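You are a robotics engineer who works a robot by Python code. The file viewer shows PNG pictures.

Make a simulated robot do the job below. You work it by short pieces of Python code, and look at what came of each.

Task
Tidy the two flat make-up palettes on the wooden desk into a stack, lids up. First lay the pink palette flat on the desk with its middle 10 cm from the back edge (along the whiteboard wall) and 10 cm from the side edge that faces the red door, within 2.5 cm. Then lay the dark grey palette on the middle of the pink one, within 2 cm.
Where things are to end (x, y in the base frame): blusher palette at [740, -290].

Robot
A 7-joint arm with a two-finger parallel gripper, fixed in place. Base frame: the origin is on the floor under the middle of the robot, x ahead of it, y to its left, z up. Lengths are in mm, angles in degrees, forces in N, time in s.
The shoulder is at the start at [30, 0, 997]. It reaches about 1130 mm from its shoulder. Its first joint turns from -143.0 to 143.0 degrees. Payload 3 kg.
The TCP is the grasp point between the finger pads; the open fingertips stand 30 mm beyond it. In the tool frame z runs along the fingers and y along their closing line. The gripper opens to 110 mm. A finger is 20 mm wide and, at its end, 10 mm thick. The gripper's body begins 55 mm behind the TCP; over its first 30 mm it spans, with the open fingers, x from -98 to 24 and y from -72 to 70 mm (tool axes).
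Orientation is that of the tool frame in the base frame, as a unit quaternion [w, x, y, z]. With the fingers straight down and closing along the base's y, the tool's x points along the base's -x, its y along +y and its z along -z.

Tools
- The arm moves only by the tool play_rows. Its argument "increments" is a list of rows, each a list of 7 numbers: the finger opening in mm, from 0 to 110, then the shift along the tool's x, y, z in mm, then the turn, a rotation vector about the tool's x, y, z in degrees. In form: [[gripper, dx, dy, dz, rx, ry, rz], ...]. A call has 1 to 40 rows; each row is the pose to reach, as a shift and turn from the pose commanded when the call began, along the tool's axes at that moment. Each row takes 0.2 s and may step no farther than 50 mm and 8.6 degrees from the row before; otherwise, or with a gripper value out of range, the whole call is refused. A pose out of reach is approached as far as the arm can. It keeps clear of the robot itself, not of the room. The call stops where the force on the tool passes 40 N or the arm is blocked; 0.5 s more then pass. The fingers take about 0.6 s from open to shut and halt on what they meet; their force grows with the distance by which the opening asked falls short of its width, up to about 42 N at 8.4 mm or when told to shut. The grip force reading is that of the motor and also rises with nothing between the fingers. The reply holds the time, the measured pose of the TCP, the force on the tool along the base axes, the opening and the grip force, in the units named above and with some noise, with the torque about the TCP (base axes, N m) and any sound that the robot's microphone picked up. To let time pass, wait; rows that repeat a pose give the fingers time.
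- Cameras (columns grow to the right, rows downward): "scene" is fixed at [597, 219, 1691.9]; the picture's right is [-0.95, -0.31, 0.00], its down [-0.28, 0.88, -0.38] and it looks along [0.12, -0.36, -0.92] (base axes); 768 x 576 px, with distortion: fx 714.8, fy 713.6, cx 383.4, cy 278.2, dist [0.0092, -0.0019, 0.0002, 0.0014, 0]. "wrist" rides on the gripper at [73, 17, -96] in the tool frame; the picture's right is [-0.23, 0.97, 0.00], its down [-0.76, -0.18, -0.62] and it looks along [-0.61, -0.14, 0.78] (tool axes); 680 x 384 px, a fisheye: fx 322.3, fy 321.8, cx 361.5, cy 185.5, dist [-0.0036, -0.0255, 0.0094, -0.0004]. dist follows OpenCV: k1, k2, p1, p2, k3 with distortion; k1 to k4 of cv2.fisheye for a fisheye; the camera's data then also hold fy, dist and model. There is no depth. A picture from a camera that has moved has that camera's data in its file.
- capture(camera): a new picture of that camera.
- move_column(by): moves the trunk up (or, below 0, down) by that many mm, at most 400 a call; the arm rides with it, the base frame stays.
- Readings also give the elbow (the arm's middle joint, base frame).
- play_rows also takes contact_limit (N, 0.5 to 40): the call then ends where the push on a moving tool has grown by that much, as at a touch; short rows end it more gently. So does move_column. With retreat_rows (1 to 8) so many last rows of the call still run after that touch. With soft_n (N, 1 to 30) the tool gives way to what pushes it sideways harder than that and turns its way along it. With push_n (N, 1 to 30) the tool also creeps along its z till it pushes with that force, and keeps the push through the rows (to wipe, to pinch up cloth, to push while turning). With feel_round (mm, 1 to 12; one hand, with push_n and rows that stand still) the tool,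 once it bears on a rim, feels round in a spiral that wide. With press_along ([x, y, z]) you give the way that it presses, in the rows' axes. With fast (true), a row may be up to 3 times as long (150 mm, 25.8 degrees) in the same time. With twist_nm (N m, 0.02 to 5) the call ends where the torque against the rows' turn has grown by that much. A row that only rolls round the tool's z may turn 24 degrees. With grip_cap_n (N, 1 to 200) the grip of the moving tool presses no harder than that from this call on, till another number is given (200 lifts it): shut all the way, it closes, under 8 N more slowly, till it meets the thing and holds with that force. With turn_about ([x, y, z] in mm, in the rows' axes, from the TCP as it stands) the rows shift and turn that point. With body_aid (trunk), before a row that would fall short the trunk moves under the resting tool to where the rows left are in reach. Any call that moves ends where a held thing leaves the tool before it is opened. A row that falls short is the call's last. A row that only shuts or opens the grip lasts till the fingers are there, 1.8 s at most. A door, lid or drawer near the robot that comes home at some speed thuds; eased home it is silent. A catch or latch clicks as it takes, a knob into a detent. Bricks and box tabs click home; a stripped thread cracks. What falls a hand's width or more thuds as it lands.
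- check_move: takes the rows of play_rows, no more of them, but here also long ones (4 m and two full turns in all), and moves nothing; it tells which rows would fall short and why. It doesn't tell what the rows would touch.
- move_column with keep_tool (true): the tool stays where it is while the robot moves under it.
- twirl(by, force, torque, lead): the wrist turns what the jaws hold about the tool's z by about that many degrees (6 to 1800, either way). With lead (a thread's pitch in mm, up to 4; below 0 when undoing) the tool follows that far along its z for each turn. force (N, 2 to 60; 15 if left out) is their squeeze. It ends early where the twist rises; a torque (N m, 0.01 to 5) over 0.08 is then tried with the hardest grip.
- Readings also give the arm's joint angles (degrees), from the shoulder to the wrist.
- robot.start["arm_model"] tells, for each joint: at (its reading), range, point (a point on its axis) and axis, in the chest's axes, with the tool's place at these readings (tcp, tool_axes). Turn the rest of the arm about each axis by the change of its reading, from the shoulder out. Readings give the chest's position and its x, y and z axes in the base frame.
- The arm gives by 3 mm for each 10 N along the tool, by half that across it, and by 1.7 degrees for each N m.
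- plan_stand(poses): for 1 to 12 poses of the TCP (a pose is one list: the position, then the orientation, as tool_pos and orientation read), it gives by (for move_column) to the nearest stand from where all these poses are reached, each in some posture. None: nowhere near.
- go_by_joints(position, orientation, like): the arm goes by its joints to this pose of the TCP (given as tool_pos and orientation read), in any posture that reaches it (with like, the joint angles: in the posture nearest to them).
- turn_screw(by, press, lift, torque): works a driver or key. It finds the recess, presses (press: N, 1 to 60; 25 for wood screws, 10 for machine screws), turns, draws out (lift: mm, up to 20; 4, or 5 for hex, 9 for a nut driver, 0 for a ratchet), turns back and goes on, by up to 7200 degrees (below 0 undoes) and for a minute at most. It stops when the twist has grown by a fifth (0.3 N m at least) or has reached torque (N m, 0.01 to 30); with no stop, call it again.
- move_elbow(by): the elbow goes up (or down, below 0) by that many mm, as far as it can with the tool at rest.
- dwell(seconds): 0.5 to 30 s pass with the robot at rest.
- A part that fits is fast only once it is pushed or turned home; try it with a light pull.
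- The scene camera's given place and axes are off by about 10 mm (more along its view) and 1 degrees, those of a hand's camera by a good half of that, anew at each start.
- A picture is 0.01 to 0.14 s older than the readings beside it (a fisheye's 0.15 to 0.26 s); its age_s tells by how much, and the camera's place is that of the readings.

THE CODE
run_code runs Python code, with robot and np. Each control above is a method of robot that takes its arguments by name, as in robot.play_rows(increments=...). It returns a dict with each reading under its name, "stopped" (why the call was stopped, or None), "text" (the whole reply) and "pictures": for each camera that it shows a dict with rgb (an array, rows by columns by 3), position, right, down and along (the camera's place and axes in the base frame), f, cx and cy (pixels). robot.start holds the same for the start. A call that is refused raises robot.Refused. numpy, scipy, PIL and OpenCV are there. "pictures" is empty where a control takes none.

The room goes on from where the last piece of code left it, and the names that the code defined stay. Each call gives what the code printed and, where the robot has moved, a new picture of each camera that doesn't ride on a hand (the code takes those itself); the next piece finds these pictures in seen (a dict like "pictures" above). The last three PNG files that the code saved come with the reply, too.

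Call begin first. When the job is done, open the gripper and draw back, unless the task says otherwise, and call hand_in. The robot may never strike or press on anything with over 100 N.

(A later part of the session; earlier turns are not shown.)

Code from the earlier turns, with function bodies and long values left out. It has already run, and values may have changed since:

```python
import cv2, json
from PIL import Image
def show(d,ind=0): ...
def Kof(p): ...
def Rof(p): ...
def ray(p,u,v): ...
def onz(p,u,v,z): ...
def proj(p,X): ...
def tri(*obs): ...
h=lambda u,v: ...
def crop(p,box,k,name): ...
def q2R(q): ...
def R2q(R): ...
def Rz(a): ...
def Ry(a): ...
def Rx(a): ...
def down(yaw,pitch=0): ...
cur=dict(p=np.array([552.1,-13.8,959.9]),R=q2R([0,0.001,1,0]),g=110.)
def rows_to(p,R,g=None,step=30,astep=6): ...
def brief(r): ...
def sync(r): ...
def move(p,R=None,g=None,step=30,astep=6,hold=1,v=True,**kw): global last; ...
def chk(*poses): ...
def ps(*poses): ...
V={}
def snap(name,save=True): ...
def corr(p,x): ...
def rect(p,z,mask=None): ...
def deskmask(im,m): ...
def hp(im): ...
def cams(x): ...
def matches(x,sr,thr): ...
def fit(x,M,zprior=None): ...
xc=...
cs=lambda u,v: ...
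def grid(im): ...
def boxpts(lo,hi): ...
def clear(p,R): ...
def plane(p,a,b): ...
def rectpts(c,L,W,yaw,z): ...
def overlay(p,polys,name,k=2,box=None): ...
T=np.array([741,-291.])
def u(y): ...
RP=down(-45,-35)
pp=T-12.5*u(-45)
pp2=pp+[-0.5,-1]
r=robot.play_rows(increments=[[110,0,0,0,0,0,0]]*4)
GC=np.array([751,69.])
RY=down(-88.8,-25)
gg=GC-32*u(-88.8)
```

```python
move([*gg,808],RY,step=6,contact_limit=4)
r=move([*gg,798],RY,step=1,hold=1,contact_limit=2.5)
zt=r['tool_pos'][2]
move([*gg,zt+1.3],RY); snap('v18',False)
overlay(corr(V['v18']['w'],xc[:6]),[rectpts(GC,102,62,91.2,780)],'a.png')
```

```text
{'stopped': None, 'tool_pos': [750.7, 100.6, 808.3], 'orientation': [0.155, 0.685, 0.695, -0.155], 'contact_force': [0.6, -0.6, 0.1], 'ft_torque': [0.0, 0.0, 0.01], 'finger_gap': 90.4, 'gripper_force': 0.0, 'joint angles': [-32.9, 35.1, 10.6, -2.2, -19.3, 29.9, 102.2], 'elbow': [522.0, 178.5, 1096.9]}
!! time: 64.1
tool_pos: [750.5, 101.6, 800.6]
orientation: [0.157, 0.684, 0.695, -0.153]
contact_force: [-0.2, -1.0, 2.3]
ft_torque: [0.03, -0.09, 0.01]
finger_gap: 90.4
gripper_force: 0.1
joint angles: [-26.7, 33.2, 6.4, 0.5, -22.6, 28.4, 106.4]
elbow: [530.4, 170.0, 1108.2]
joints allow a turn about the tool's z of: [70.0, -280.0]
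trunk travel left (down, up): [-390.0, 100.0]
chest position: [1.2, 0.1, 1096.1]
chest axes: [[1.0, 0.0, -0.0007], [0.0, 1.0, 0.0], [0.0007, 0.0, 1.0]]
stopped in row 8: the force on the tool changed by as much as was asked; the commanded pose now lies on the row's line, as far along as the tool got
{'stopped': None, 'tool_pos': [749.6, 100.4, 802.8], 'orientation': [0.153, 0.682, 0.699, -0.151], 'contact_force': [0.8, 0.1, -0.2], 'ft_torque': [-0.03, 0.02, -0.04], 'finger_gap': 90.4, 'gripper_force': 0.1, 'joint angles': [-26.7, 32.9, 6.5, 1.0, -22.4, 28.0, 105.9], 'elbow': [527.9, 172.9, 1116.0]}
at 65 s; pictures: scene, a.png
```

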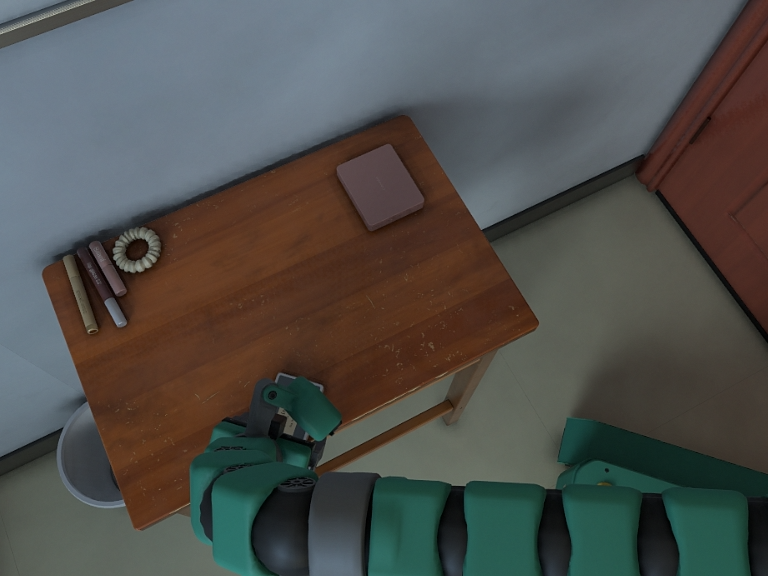

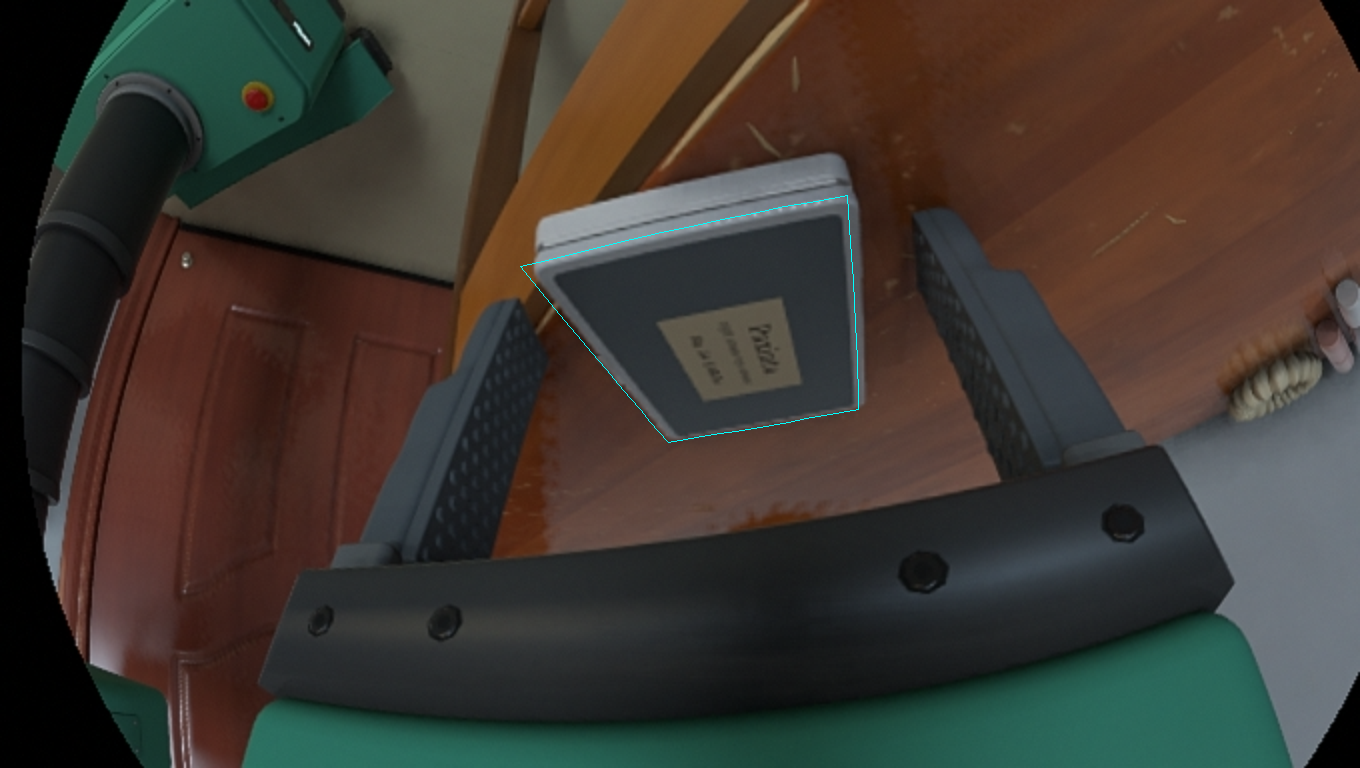

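```python
move([gg[0]+1.6,gg[1],zt+0.8],RY,hold=2)
r=robot.play_rows(increments=[[45,0,0,0,0,0,0]]*4,grip_cap_n=22); cur['g']=45; last=r; brief(r)
r=robot.dwell(seconds=0.6); print(r['mean force']); last=r
GRP2=dict(p=np.array(r['tool_pos']),R=q2R(r['orientation'])); snap('v19')
if 58<r['finger_gap']<69:
    move(cur['p']+[0,0,20],RY,step=4)
    r=robot.dwell(seconds=1.5); print(r['mean force'],r['finger_gap']); snap('v20')
```

```text
{'stopped': None, 'tool_pos': [752.2, 100.7, 803.0], 'orientation': [0.153, 0.682, 0.699, -0.15], 'contact_force': [0.0, 0.9, 0.1], 'ft_torque': [0.0, 0.04, 0.01], 'finger_gap': 90.4, 'gripper_force': 0.0, 'joint angles': [-26.4, 33.1, 6.3, 0.5, -22.2, 28.3, 105.7], 'elbow': [528.6, 168.8, 1110.2]}
{'stopped': None, 'tool_pos': [752.3, 100.8, 802.1], 'orientation': [0.152, 0.681, 0.7, -0.152], 'contact_force': [-0.5, 0.3, 0.1], 'ft_torque': [-0.03, -0.02, -0.01], 'finger_gap': 63.0, 'gripper_force': 19.6, 'joint angles': [-26.3, 33.2, 6.2, 0.4, -22.1, 28.4, 105.4], 'elbow': [530.1, 169.0, 1112.2]}
[0.1, 0.13, -0.2]
{'stopped': None, 'tool_pos': [752.8, 99.7, 821.2], 'orientation': [0.152, 0.682, 0.7, -0.151], 'contact_force': [0.3, 0.3, -1.2], 'ft_torque': [0.01, 0.02, -0.07], 'finger_gap': 63.0, 'gripper_force': 19.4, 'joint angles': [-26.6, 32.2, 6.5, 1.1, -22.7, 28.4, 105.3], 'elbow': [528.6, 169.6, 1130.6]}
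[-0.09, -0.24, -0.57] 63.0
at 73 s; pictures: scene, v19.png, v20.png
```

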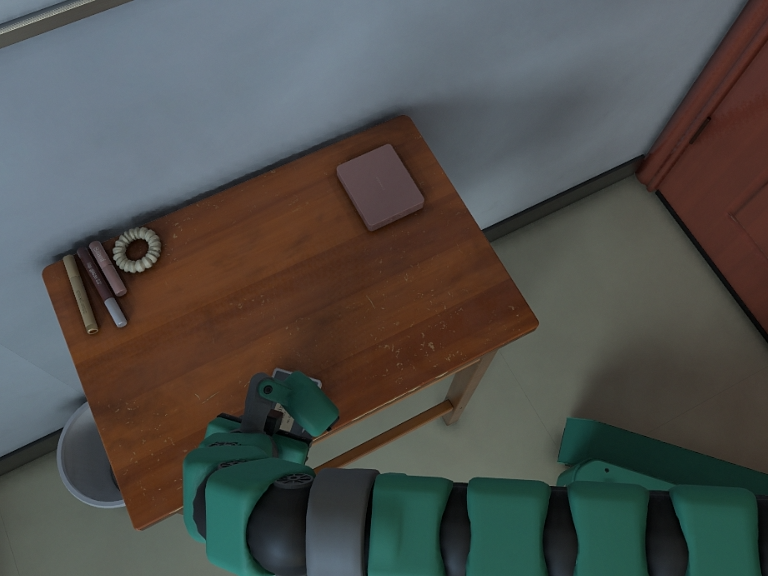

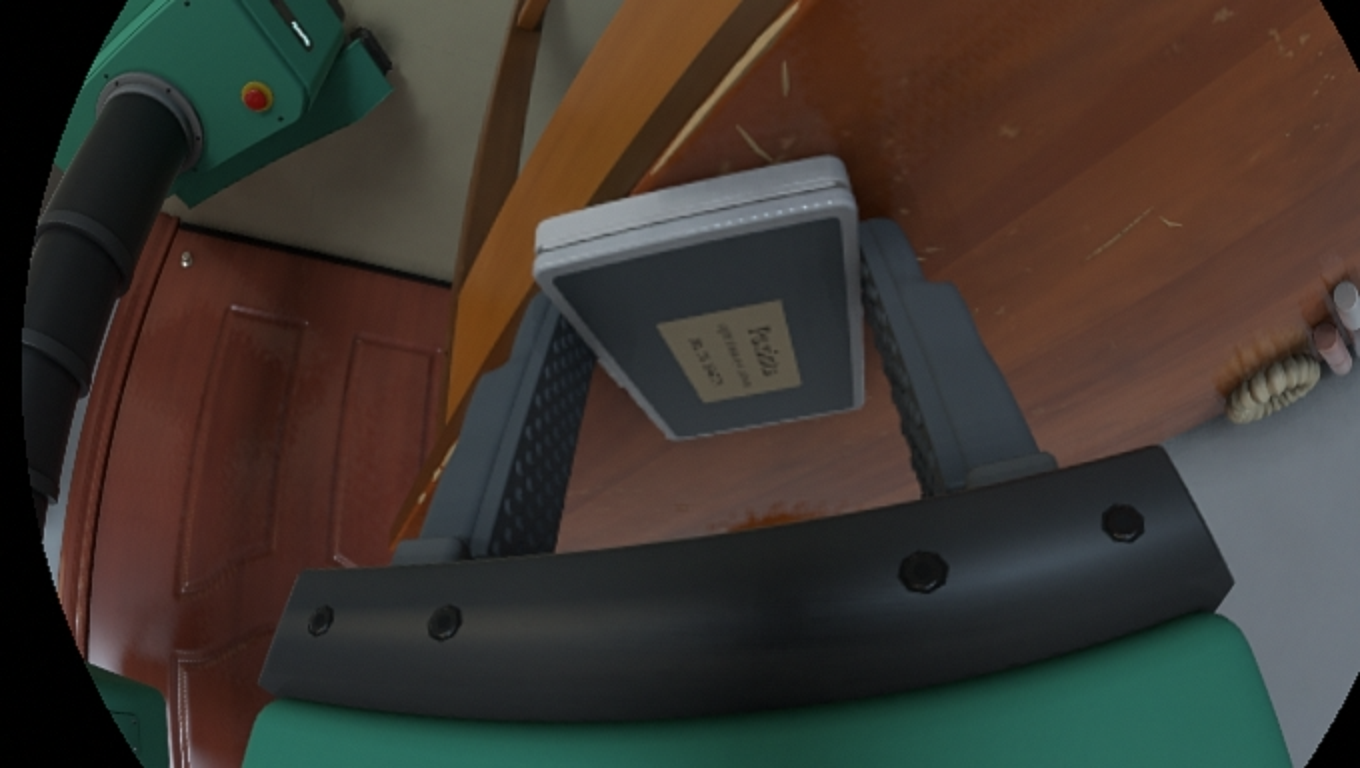

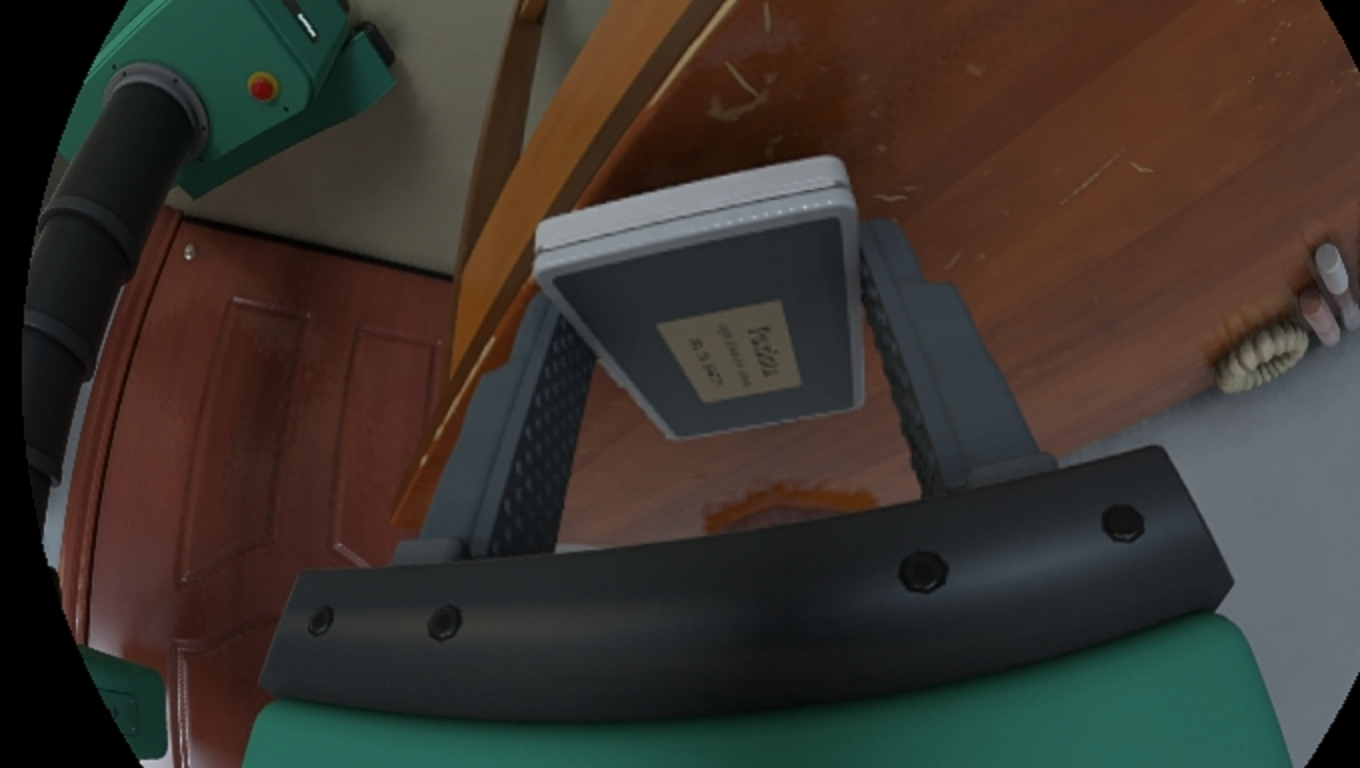

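```python
PN=np.array([741.5,-289.5]); RQ=down(-45,-25); qq=PN-32*u(-45)
chk(([760,40,860],RY),([740,-110,860],down(-67,-25)),([*qq,855],RQ),([*qq,818],RQ))
move([760,40,860],RY,step=12)
move([740,-110,860],down(-67,-25),step=15,astep=4)
s=robot.capture(camera='scene')['pictures']['scene']
move([*qq,850],RQ,step=15,astep=4); snap('v21',False)
dz=last['tool_pos'][2]-802.1
overlay(corr(V['v21']['w'],xc[:6]),[rectpts(PN,111,92,-45,786),rectpts(PN,102,62,-45,780+dz)],'a.png')
overlay(corr(V['v21']['s'],xc[6:12]),[rectpts(PN,111,92,-45,786),rectpts(PN,102,62,-45,780+dz)],'b.png',5,(300,80,520,280))
```

```text
every row is in reach
{'stopped': None, 'tool_pos': [759.6, 38.8, 861.1], 'orientation': [0.152, 0.682, 0.7, -0.151], 'contact_force': [0.0, -0.4, 0.0], 'ft_torque': [0.03, 0.0, 0.04], 'finger_gap': 63.0, 'gripper_force': 19.5, 'joint angles': [-24.6, 29.9, 8.4, 3.2, -24.9, 27.1, 100.9], 'elbow': [539.5, 129.4, 1173.2]}
{'stopped': None, 'tool_pos': [742.1, -110.1, 859.4], 'orientation': [0.177, 0.539, 0.815, -0.117], 'contact_force': [-0.3, 0.3, -1.2], 'ft_torque': [0.0, 0.0, 0.0], 'finger_gap': 63.0, 'gripper_force': 19.9, 'joint angles': [-15.2, 24.4, 12.3, 12.7, -38.7, 15.8, 82.6], 'elbow': [521.4, 4.8, 1233.1]}
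{'stopped': None, 'tool_pos': [719.9, -267.0, 849.0], 'orientation': [0.199, 0.374, 0.902, -0.081], 'contact_force': [-1.0, 0.2, -0.7], 'ft_torque': [0.03, -0.04, -0.03], 'finger_gap': 63.0, 'gripper_force': 20.3, 'joint angles': [1.4, 23.4, 13.0, 15.1, -35.4, 9.1, 46.0], 'elbow': [491.8, -139.5, 1235.0]}
at 80 s; pictures: scene, a.png, b.png
```

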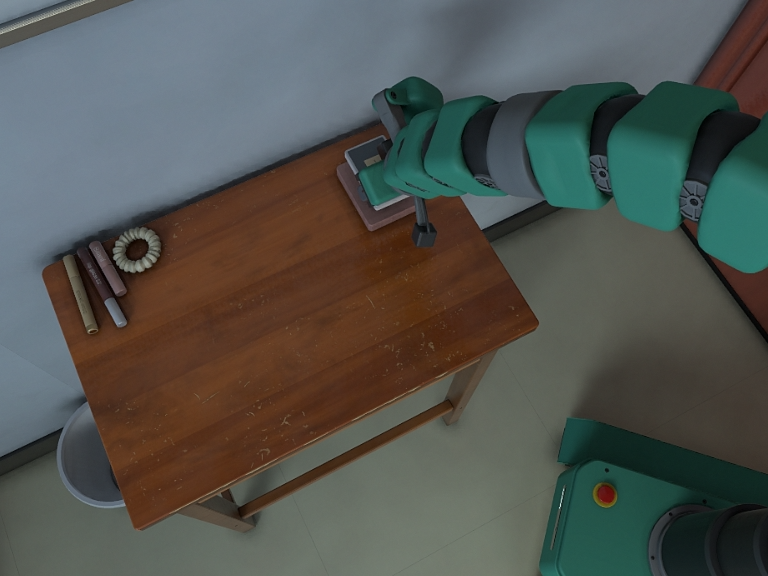

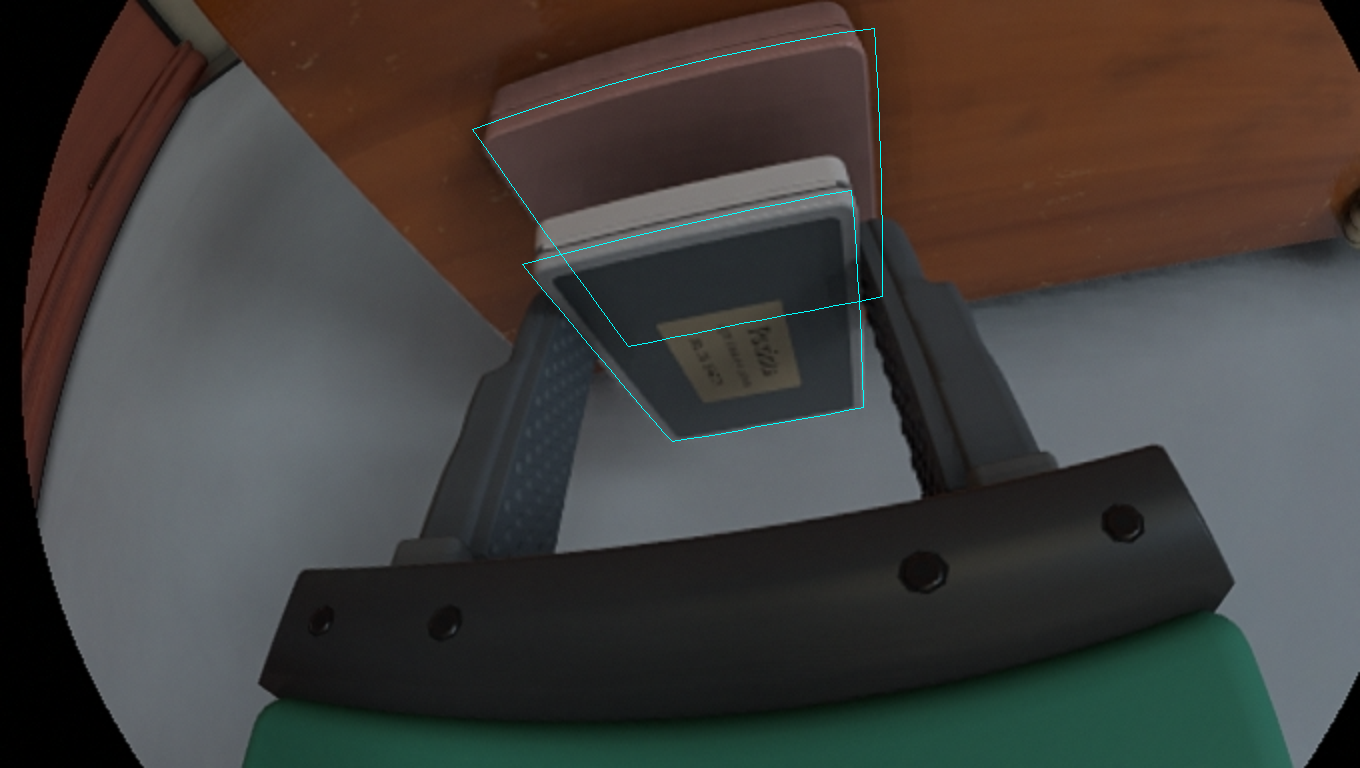

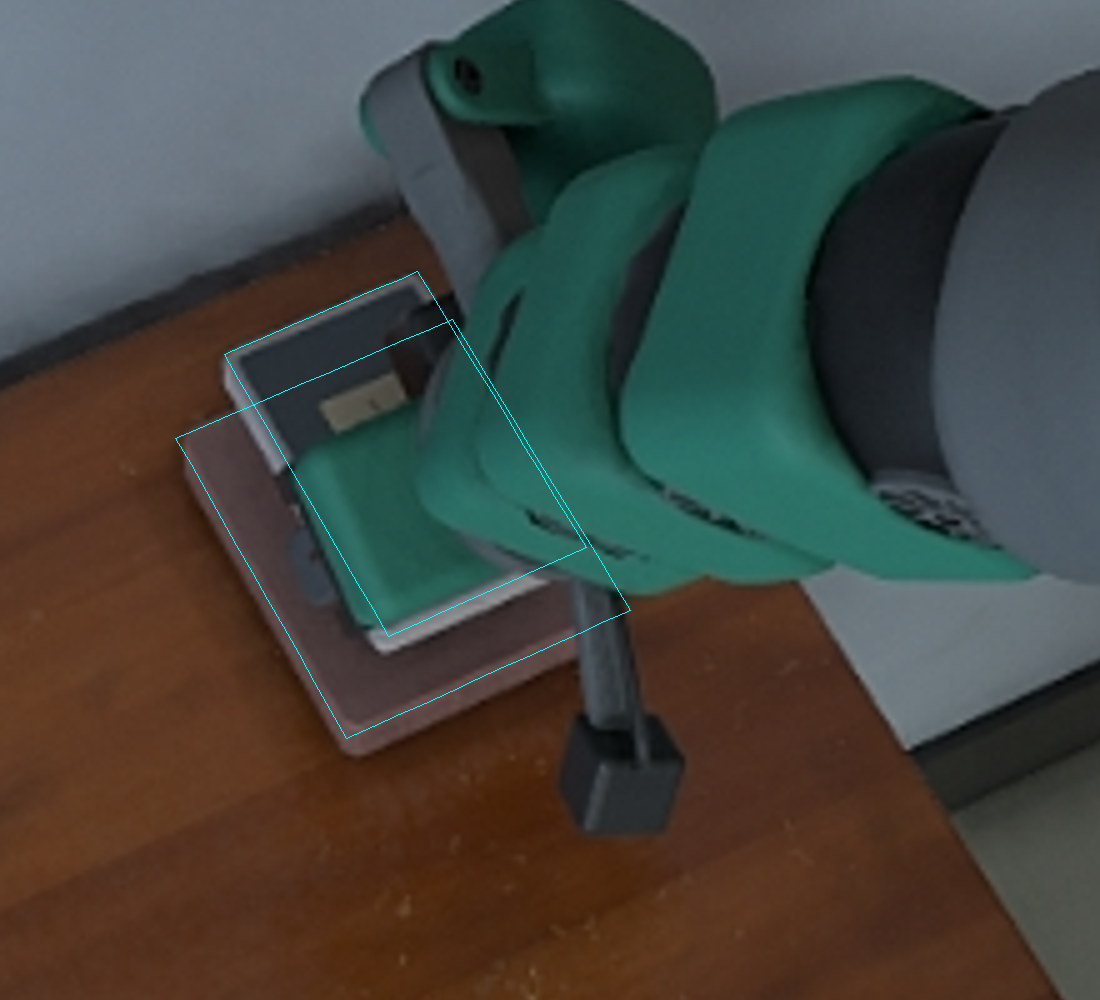

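```python
q2=qq+0.8*u(-45)
move([*q2,829],RQ,step=5,contact_limit=4)
r=move([*q2,814],RQ,step=0.8,hold=0,contact_limit=2.5)
r=robot.dwell(seconds=0.6);print(r['mean force'],r['tool_pos']);last=r
snap('v22')
```

```text
{'stopped': None, 'tool_pos': [720.6, -268.9, 828.5], 'orientation': [0.198, 0.374, 0.902, -0.081], 'contact_force': [0.2, -0.3, -0.3], 'ft_torque': [0.04, 0.01, -0.03], 'finger_gap': 63.0, 'gripper_force': 19.6, 'joint angles': [1.4, 24.3, 12.9, 14.8, -34.3, 8.7, 45.7], 'elbow': [496.2, -139.2, 1216.9]}
!! time: 84.2
tool_pos: [721.1, -268.2, 820.7]
orientation: [0.198, 0.374, 0.902, -0.082]
contact_force: [-0.6, -0.3, 1.3]
ft_torque: [-0.03, 0.01, -0.03]
finger_gap: 63.0
gripper_force: 19.7
joint angles: [1.2, 24.7, 12.9, 14.6, -34.2, 8.5, 45.9]
elbow: [499.4, -140.8, 1211.3]
joints allow a turn about the tool's z of: [160.0, -220.0]
trunk travel left (down, up): [-390.0, 100.0]
chest position: [1.2, 0.1, 1096.1]
chest axes: [[1.0, 0.0, -0.0007], [0.0, 1.0, 0.0], [0.0007, 0.0, 1.0]]
stopped in row 10: the force on the tool changed by as much as was asked; the commanded pose now lies on the row's line, as far along as the tool got
[-0.16, 0.27, 0.99] [721.1, -268.2, 820.7]
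at 85 s; pictures: scene, v22.png
```

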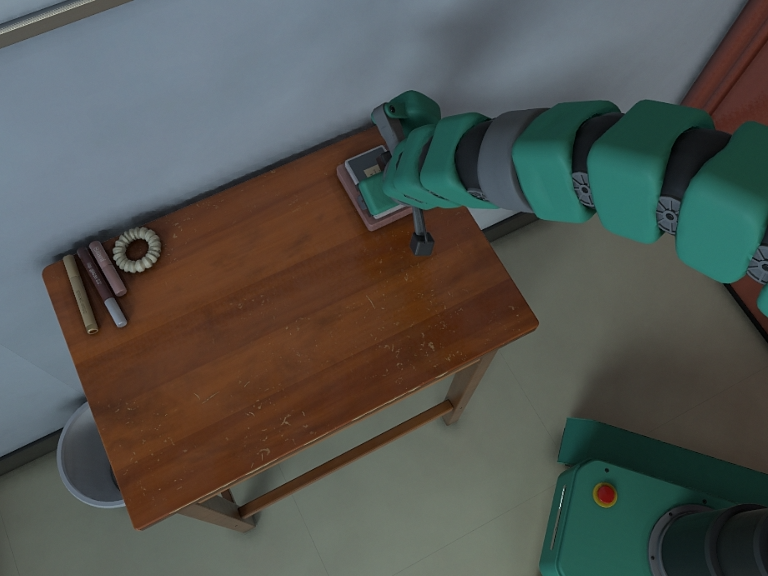

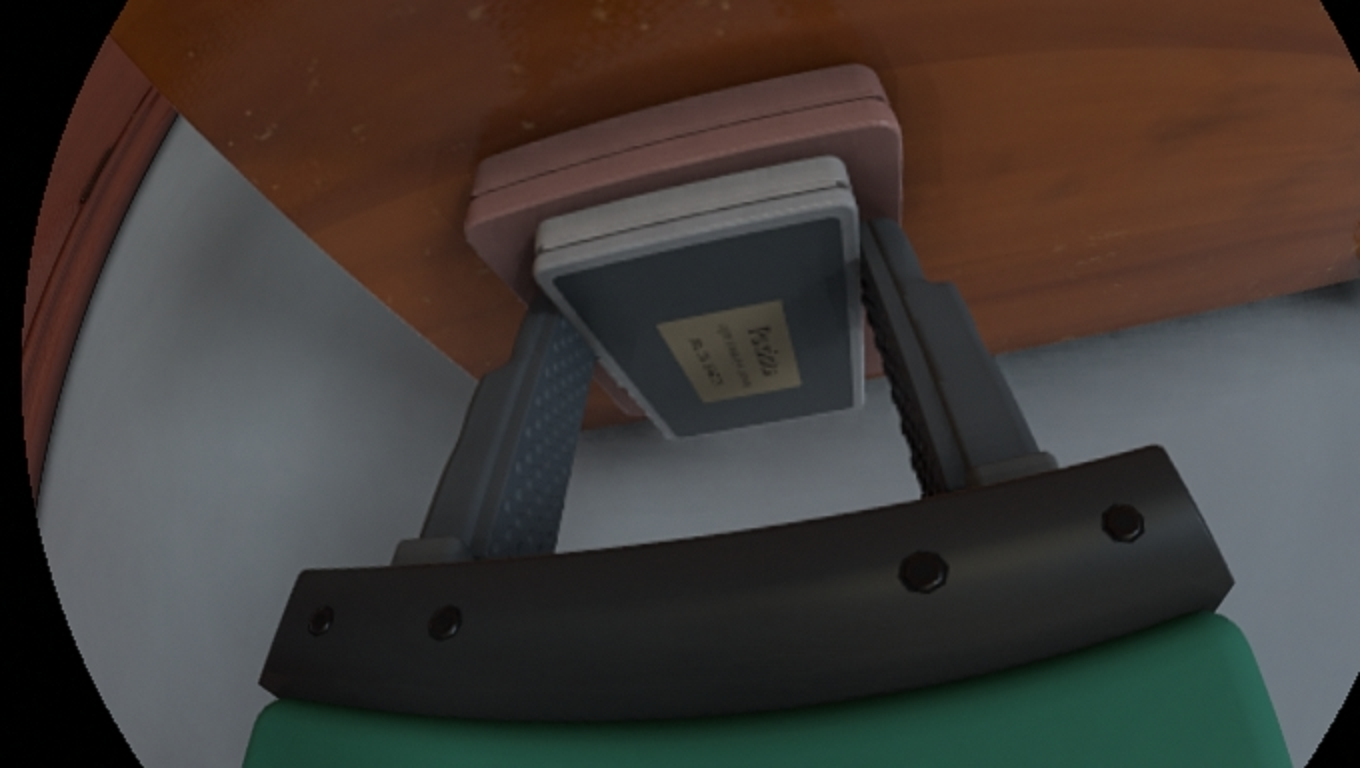

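```python
r=robot.play_rows(increments=[[82,0,0,0,0,0,0]]*4); cur['g']=82; last=r; brief(r)
assert r['finger_gap']>78
move(cur['p']+[0,0,40],RQ,step=8)
move([680,-225,910],down(-45,-10),g=110,step=20); snap('v23')
move([580,-20,960],down(0),step=25); robot.dwell(seconds=3); snap('v24',False)
s=corr(V['v24']['s'],xc[6:12])
def zoomrect(p,z,c=(740,-300),half=150,k=3):
    g=np.arange(-half*k,half*k)/k; X,Y=np.meshgrid(g+c[0],g+c[1])
    uv=proj(p,np.stack([X.ravel(),Y.ravel(),np.full(X.size,z)],1)).astype(np.float32).reshape(*X.shape,2)
    return cv2.remap(p['rgb'],uv[...,0],uv[...,1],cv2.INTER_CUBIC)
ims=[zoomrect(s,z) for z in (767,786,799)]
for im in ims: cv2.drawMarker(im,(450,480),(0,255,255),cv2.MARKER_CROSS,20,1)
Image.fromarray(np.hstack([ims[0],ims[1]])).save('a.png');Image.fromarray(ims[2]).save('b.png')
```

```text
{'stopped': None, 'tool_pos': [720.8, -268.5, 820.6], 'orientation': [0.198, 0.374, 0.902, -0.082], 'contact_force': [0.1, -0.7, 0.5], 'ft_torque': [-0.02, -0.01, 0.01], 'finger_gap': 82.4, 'gripper_force': 0.0, 'joint angles': [1.3, 24.7, 12.9, 14.7, -34.2, 8.5, 45.8], 'elbow': [499.5, -137.8, 1212.7]}
{'stopped': None, 'tool_pos': [721.1, -268.6, 861.2], 'orientation': [0.198, 0.374, 0.902, -0.082], 'contact_force': [0.6, -1.0, 0.7], 'ft_torque': [0.02, 0.05, -0.02], 'finger_gap': 82.4, 'gripper_force': 0.0, 'joint angles': [1.4, 23.1, 13.0, 15.1, -35.4, 9.5, 45.7], 'elbow': [486.1, -141.4, 1244.0]}
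{'stopped': None, 'tool_pos': [679.2, -225.2, 909.5], 'orientation': [0.083, 0.38, 0.921, -0.032], 'contact_force': [0.1, 0.7, -0.7], 'ft_torque': [0.04, 0.02, 0.01], 'finger_gap': 110.0, 'gripper_force': 0.0, 'joint angles': [0.3, 20.5, 14.1, 15.0, -21.8, 15.9, 31.6], 'elbow': [476.9, -138.2, 1296.6]}
{'stopped': None, 'tool_pos': [579.8, -19.0, 960.3], 'orientation': [0.001, -0.001, 1.0, 0.001], 'contact_force': [0.7, 0.8, -0.4], 'ft_torque': [0.03, -0.02, 0.0], 'finger_gap': 110.0, 'gripper_force': 0.0, 'joint angles': [-7.7, 14.0, 11.4, 23.2, -23.7, 15.1, 8.9], 'elbow': [427.1, -46.3, 1385.0]}
at 96 s; pictures: scene, v23.png, a.png, b.png
```

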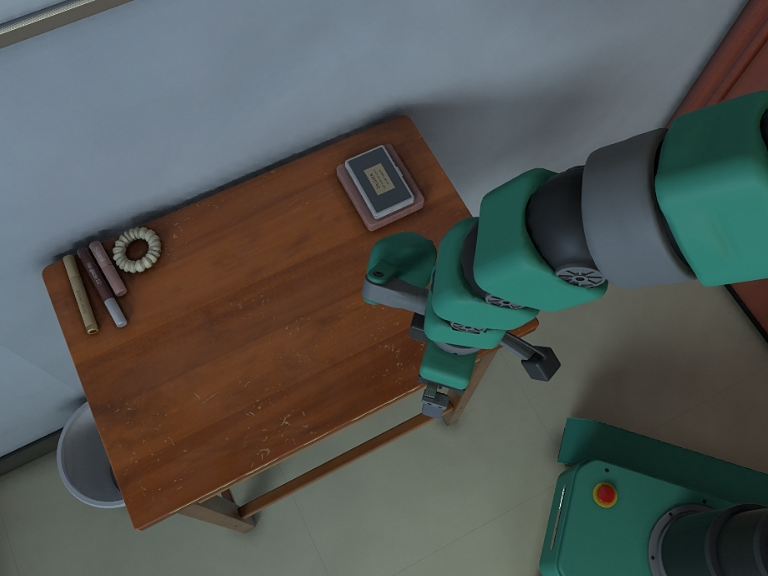

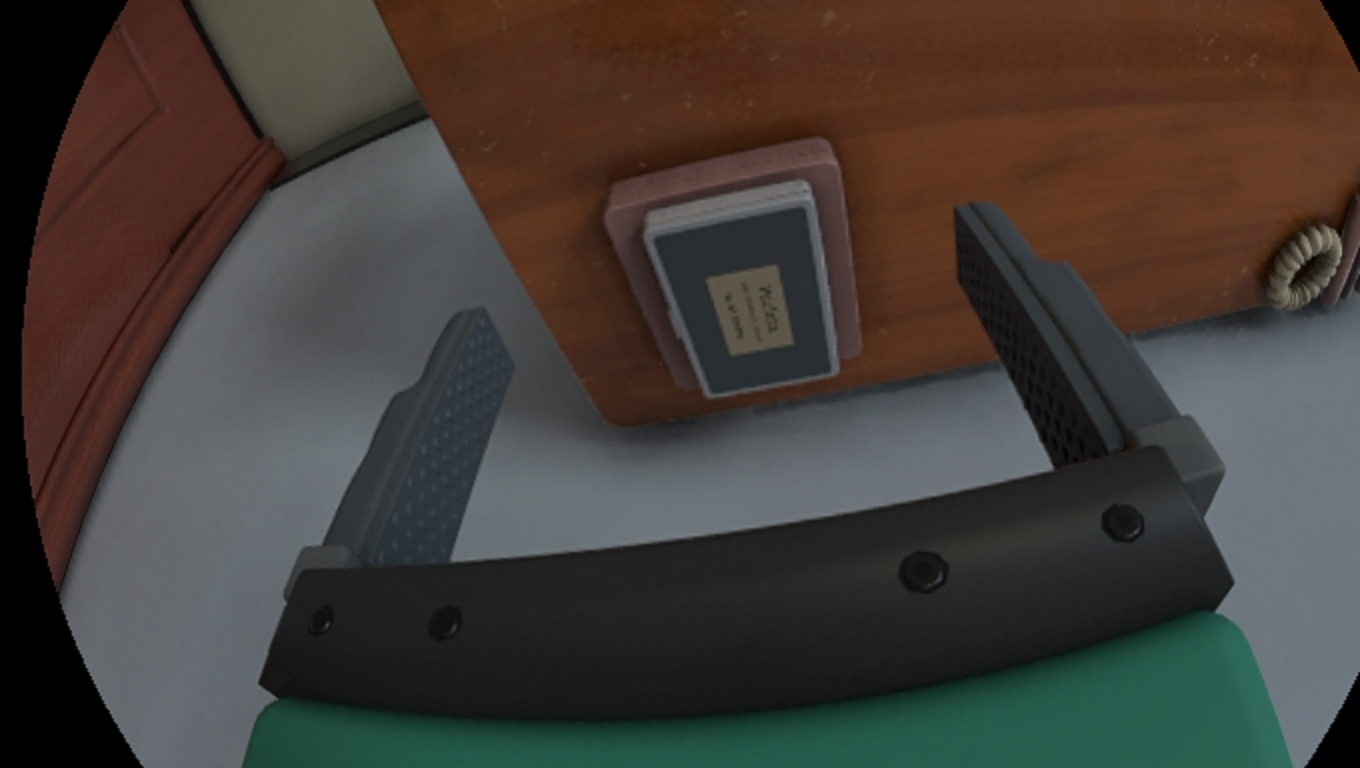

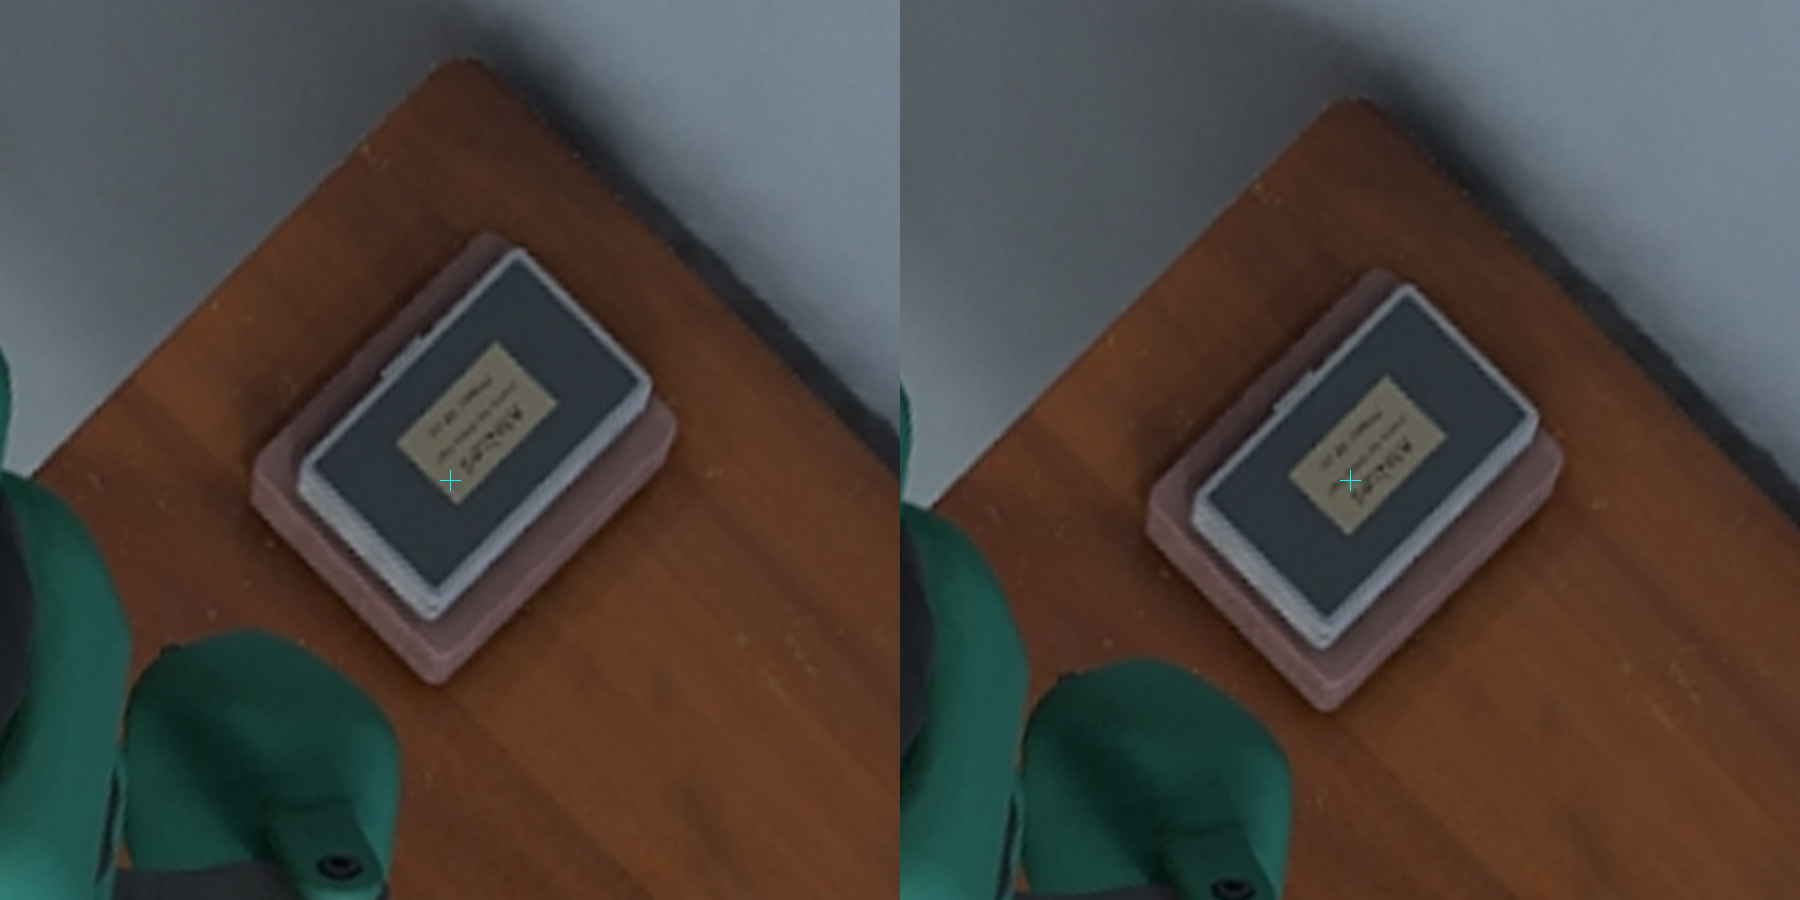

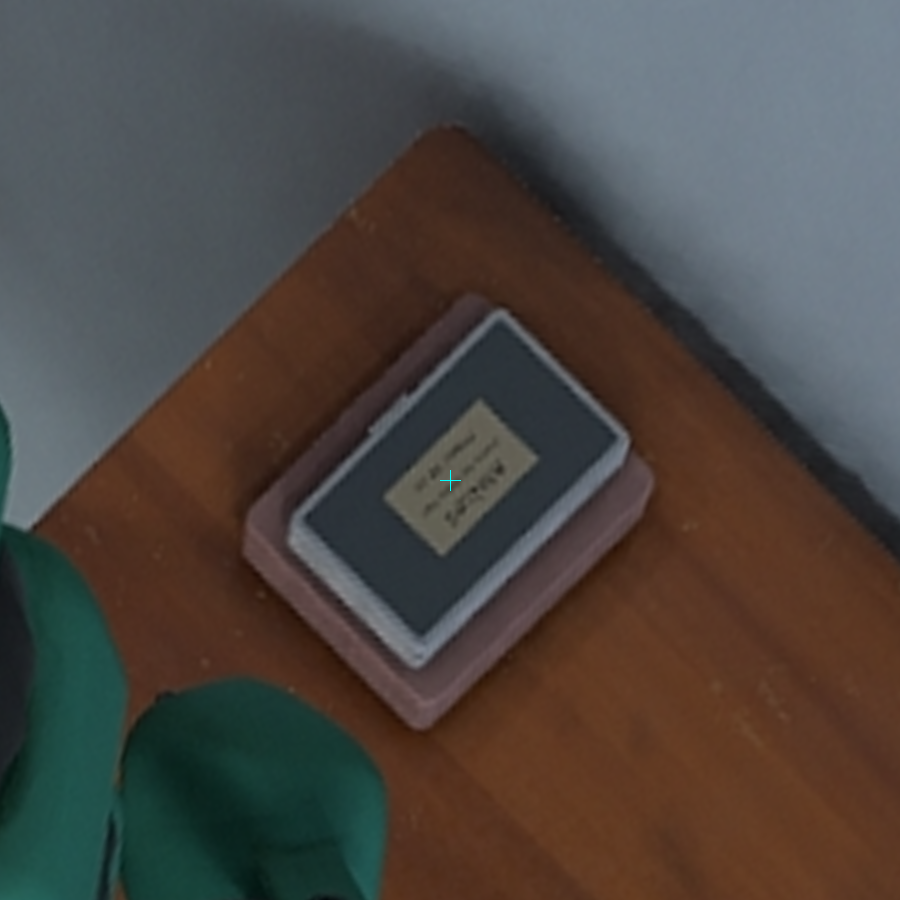

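Request:
hand_in()

```text
Handed in.
```

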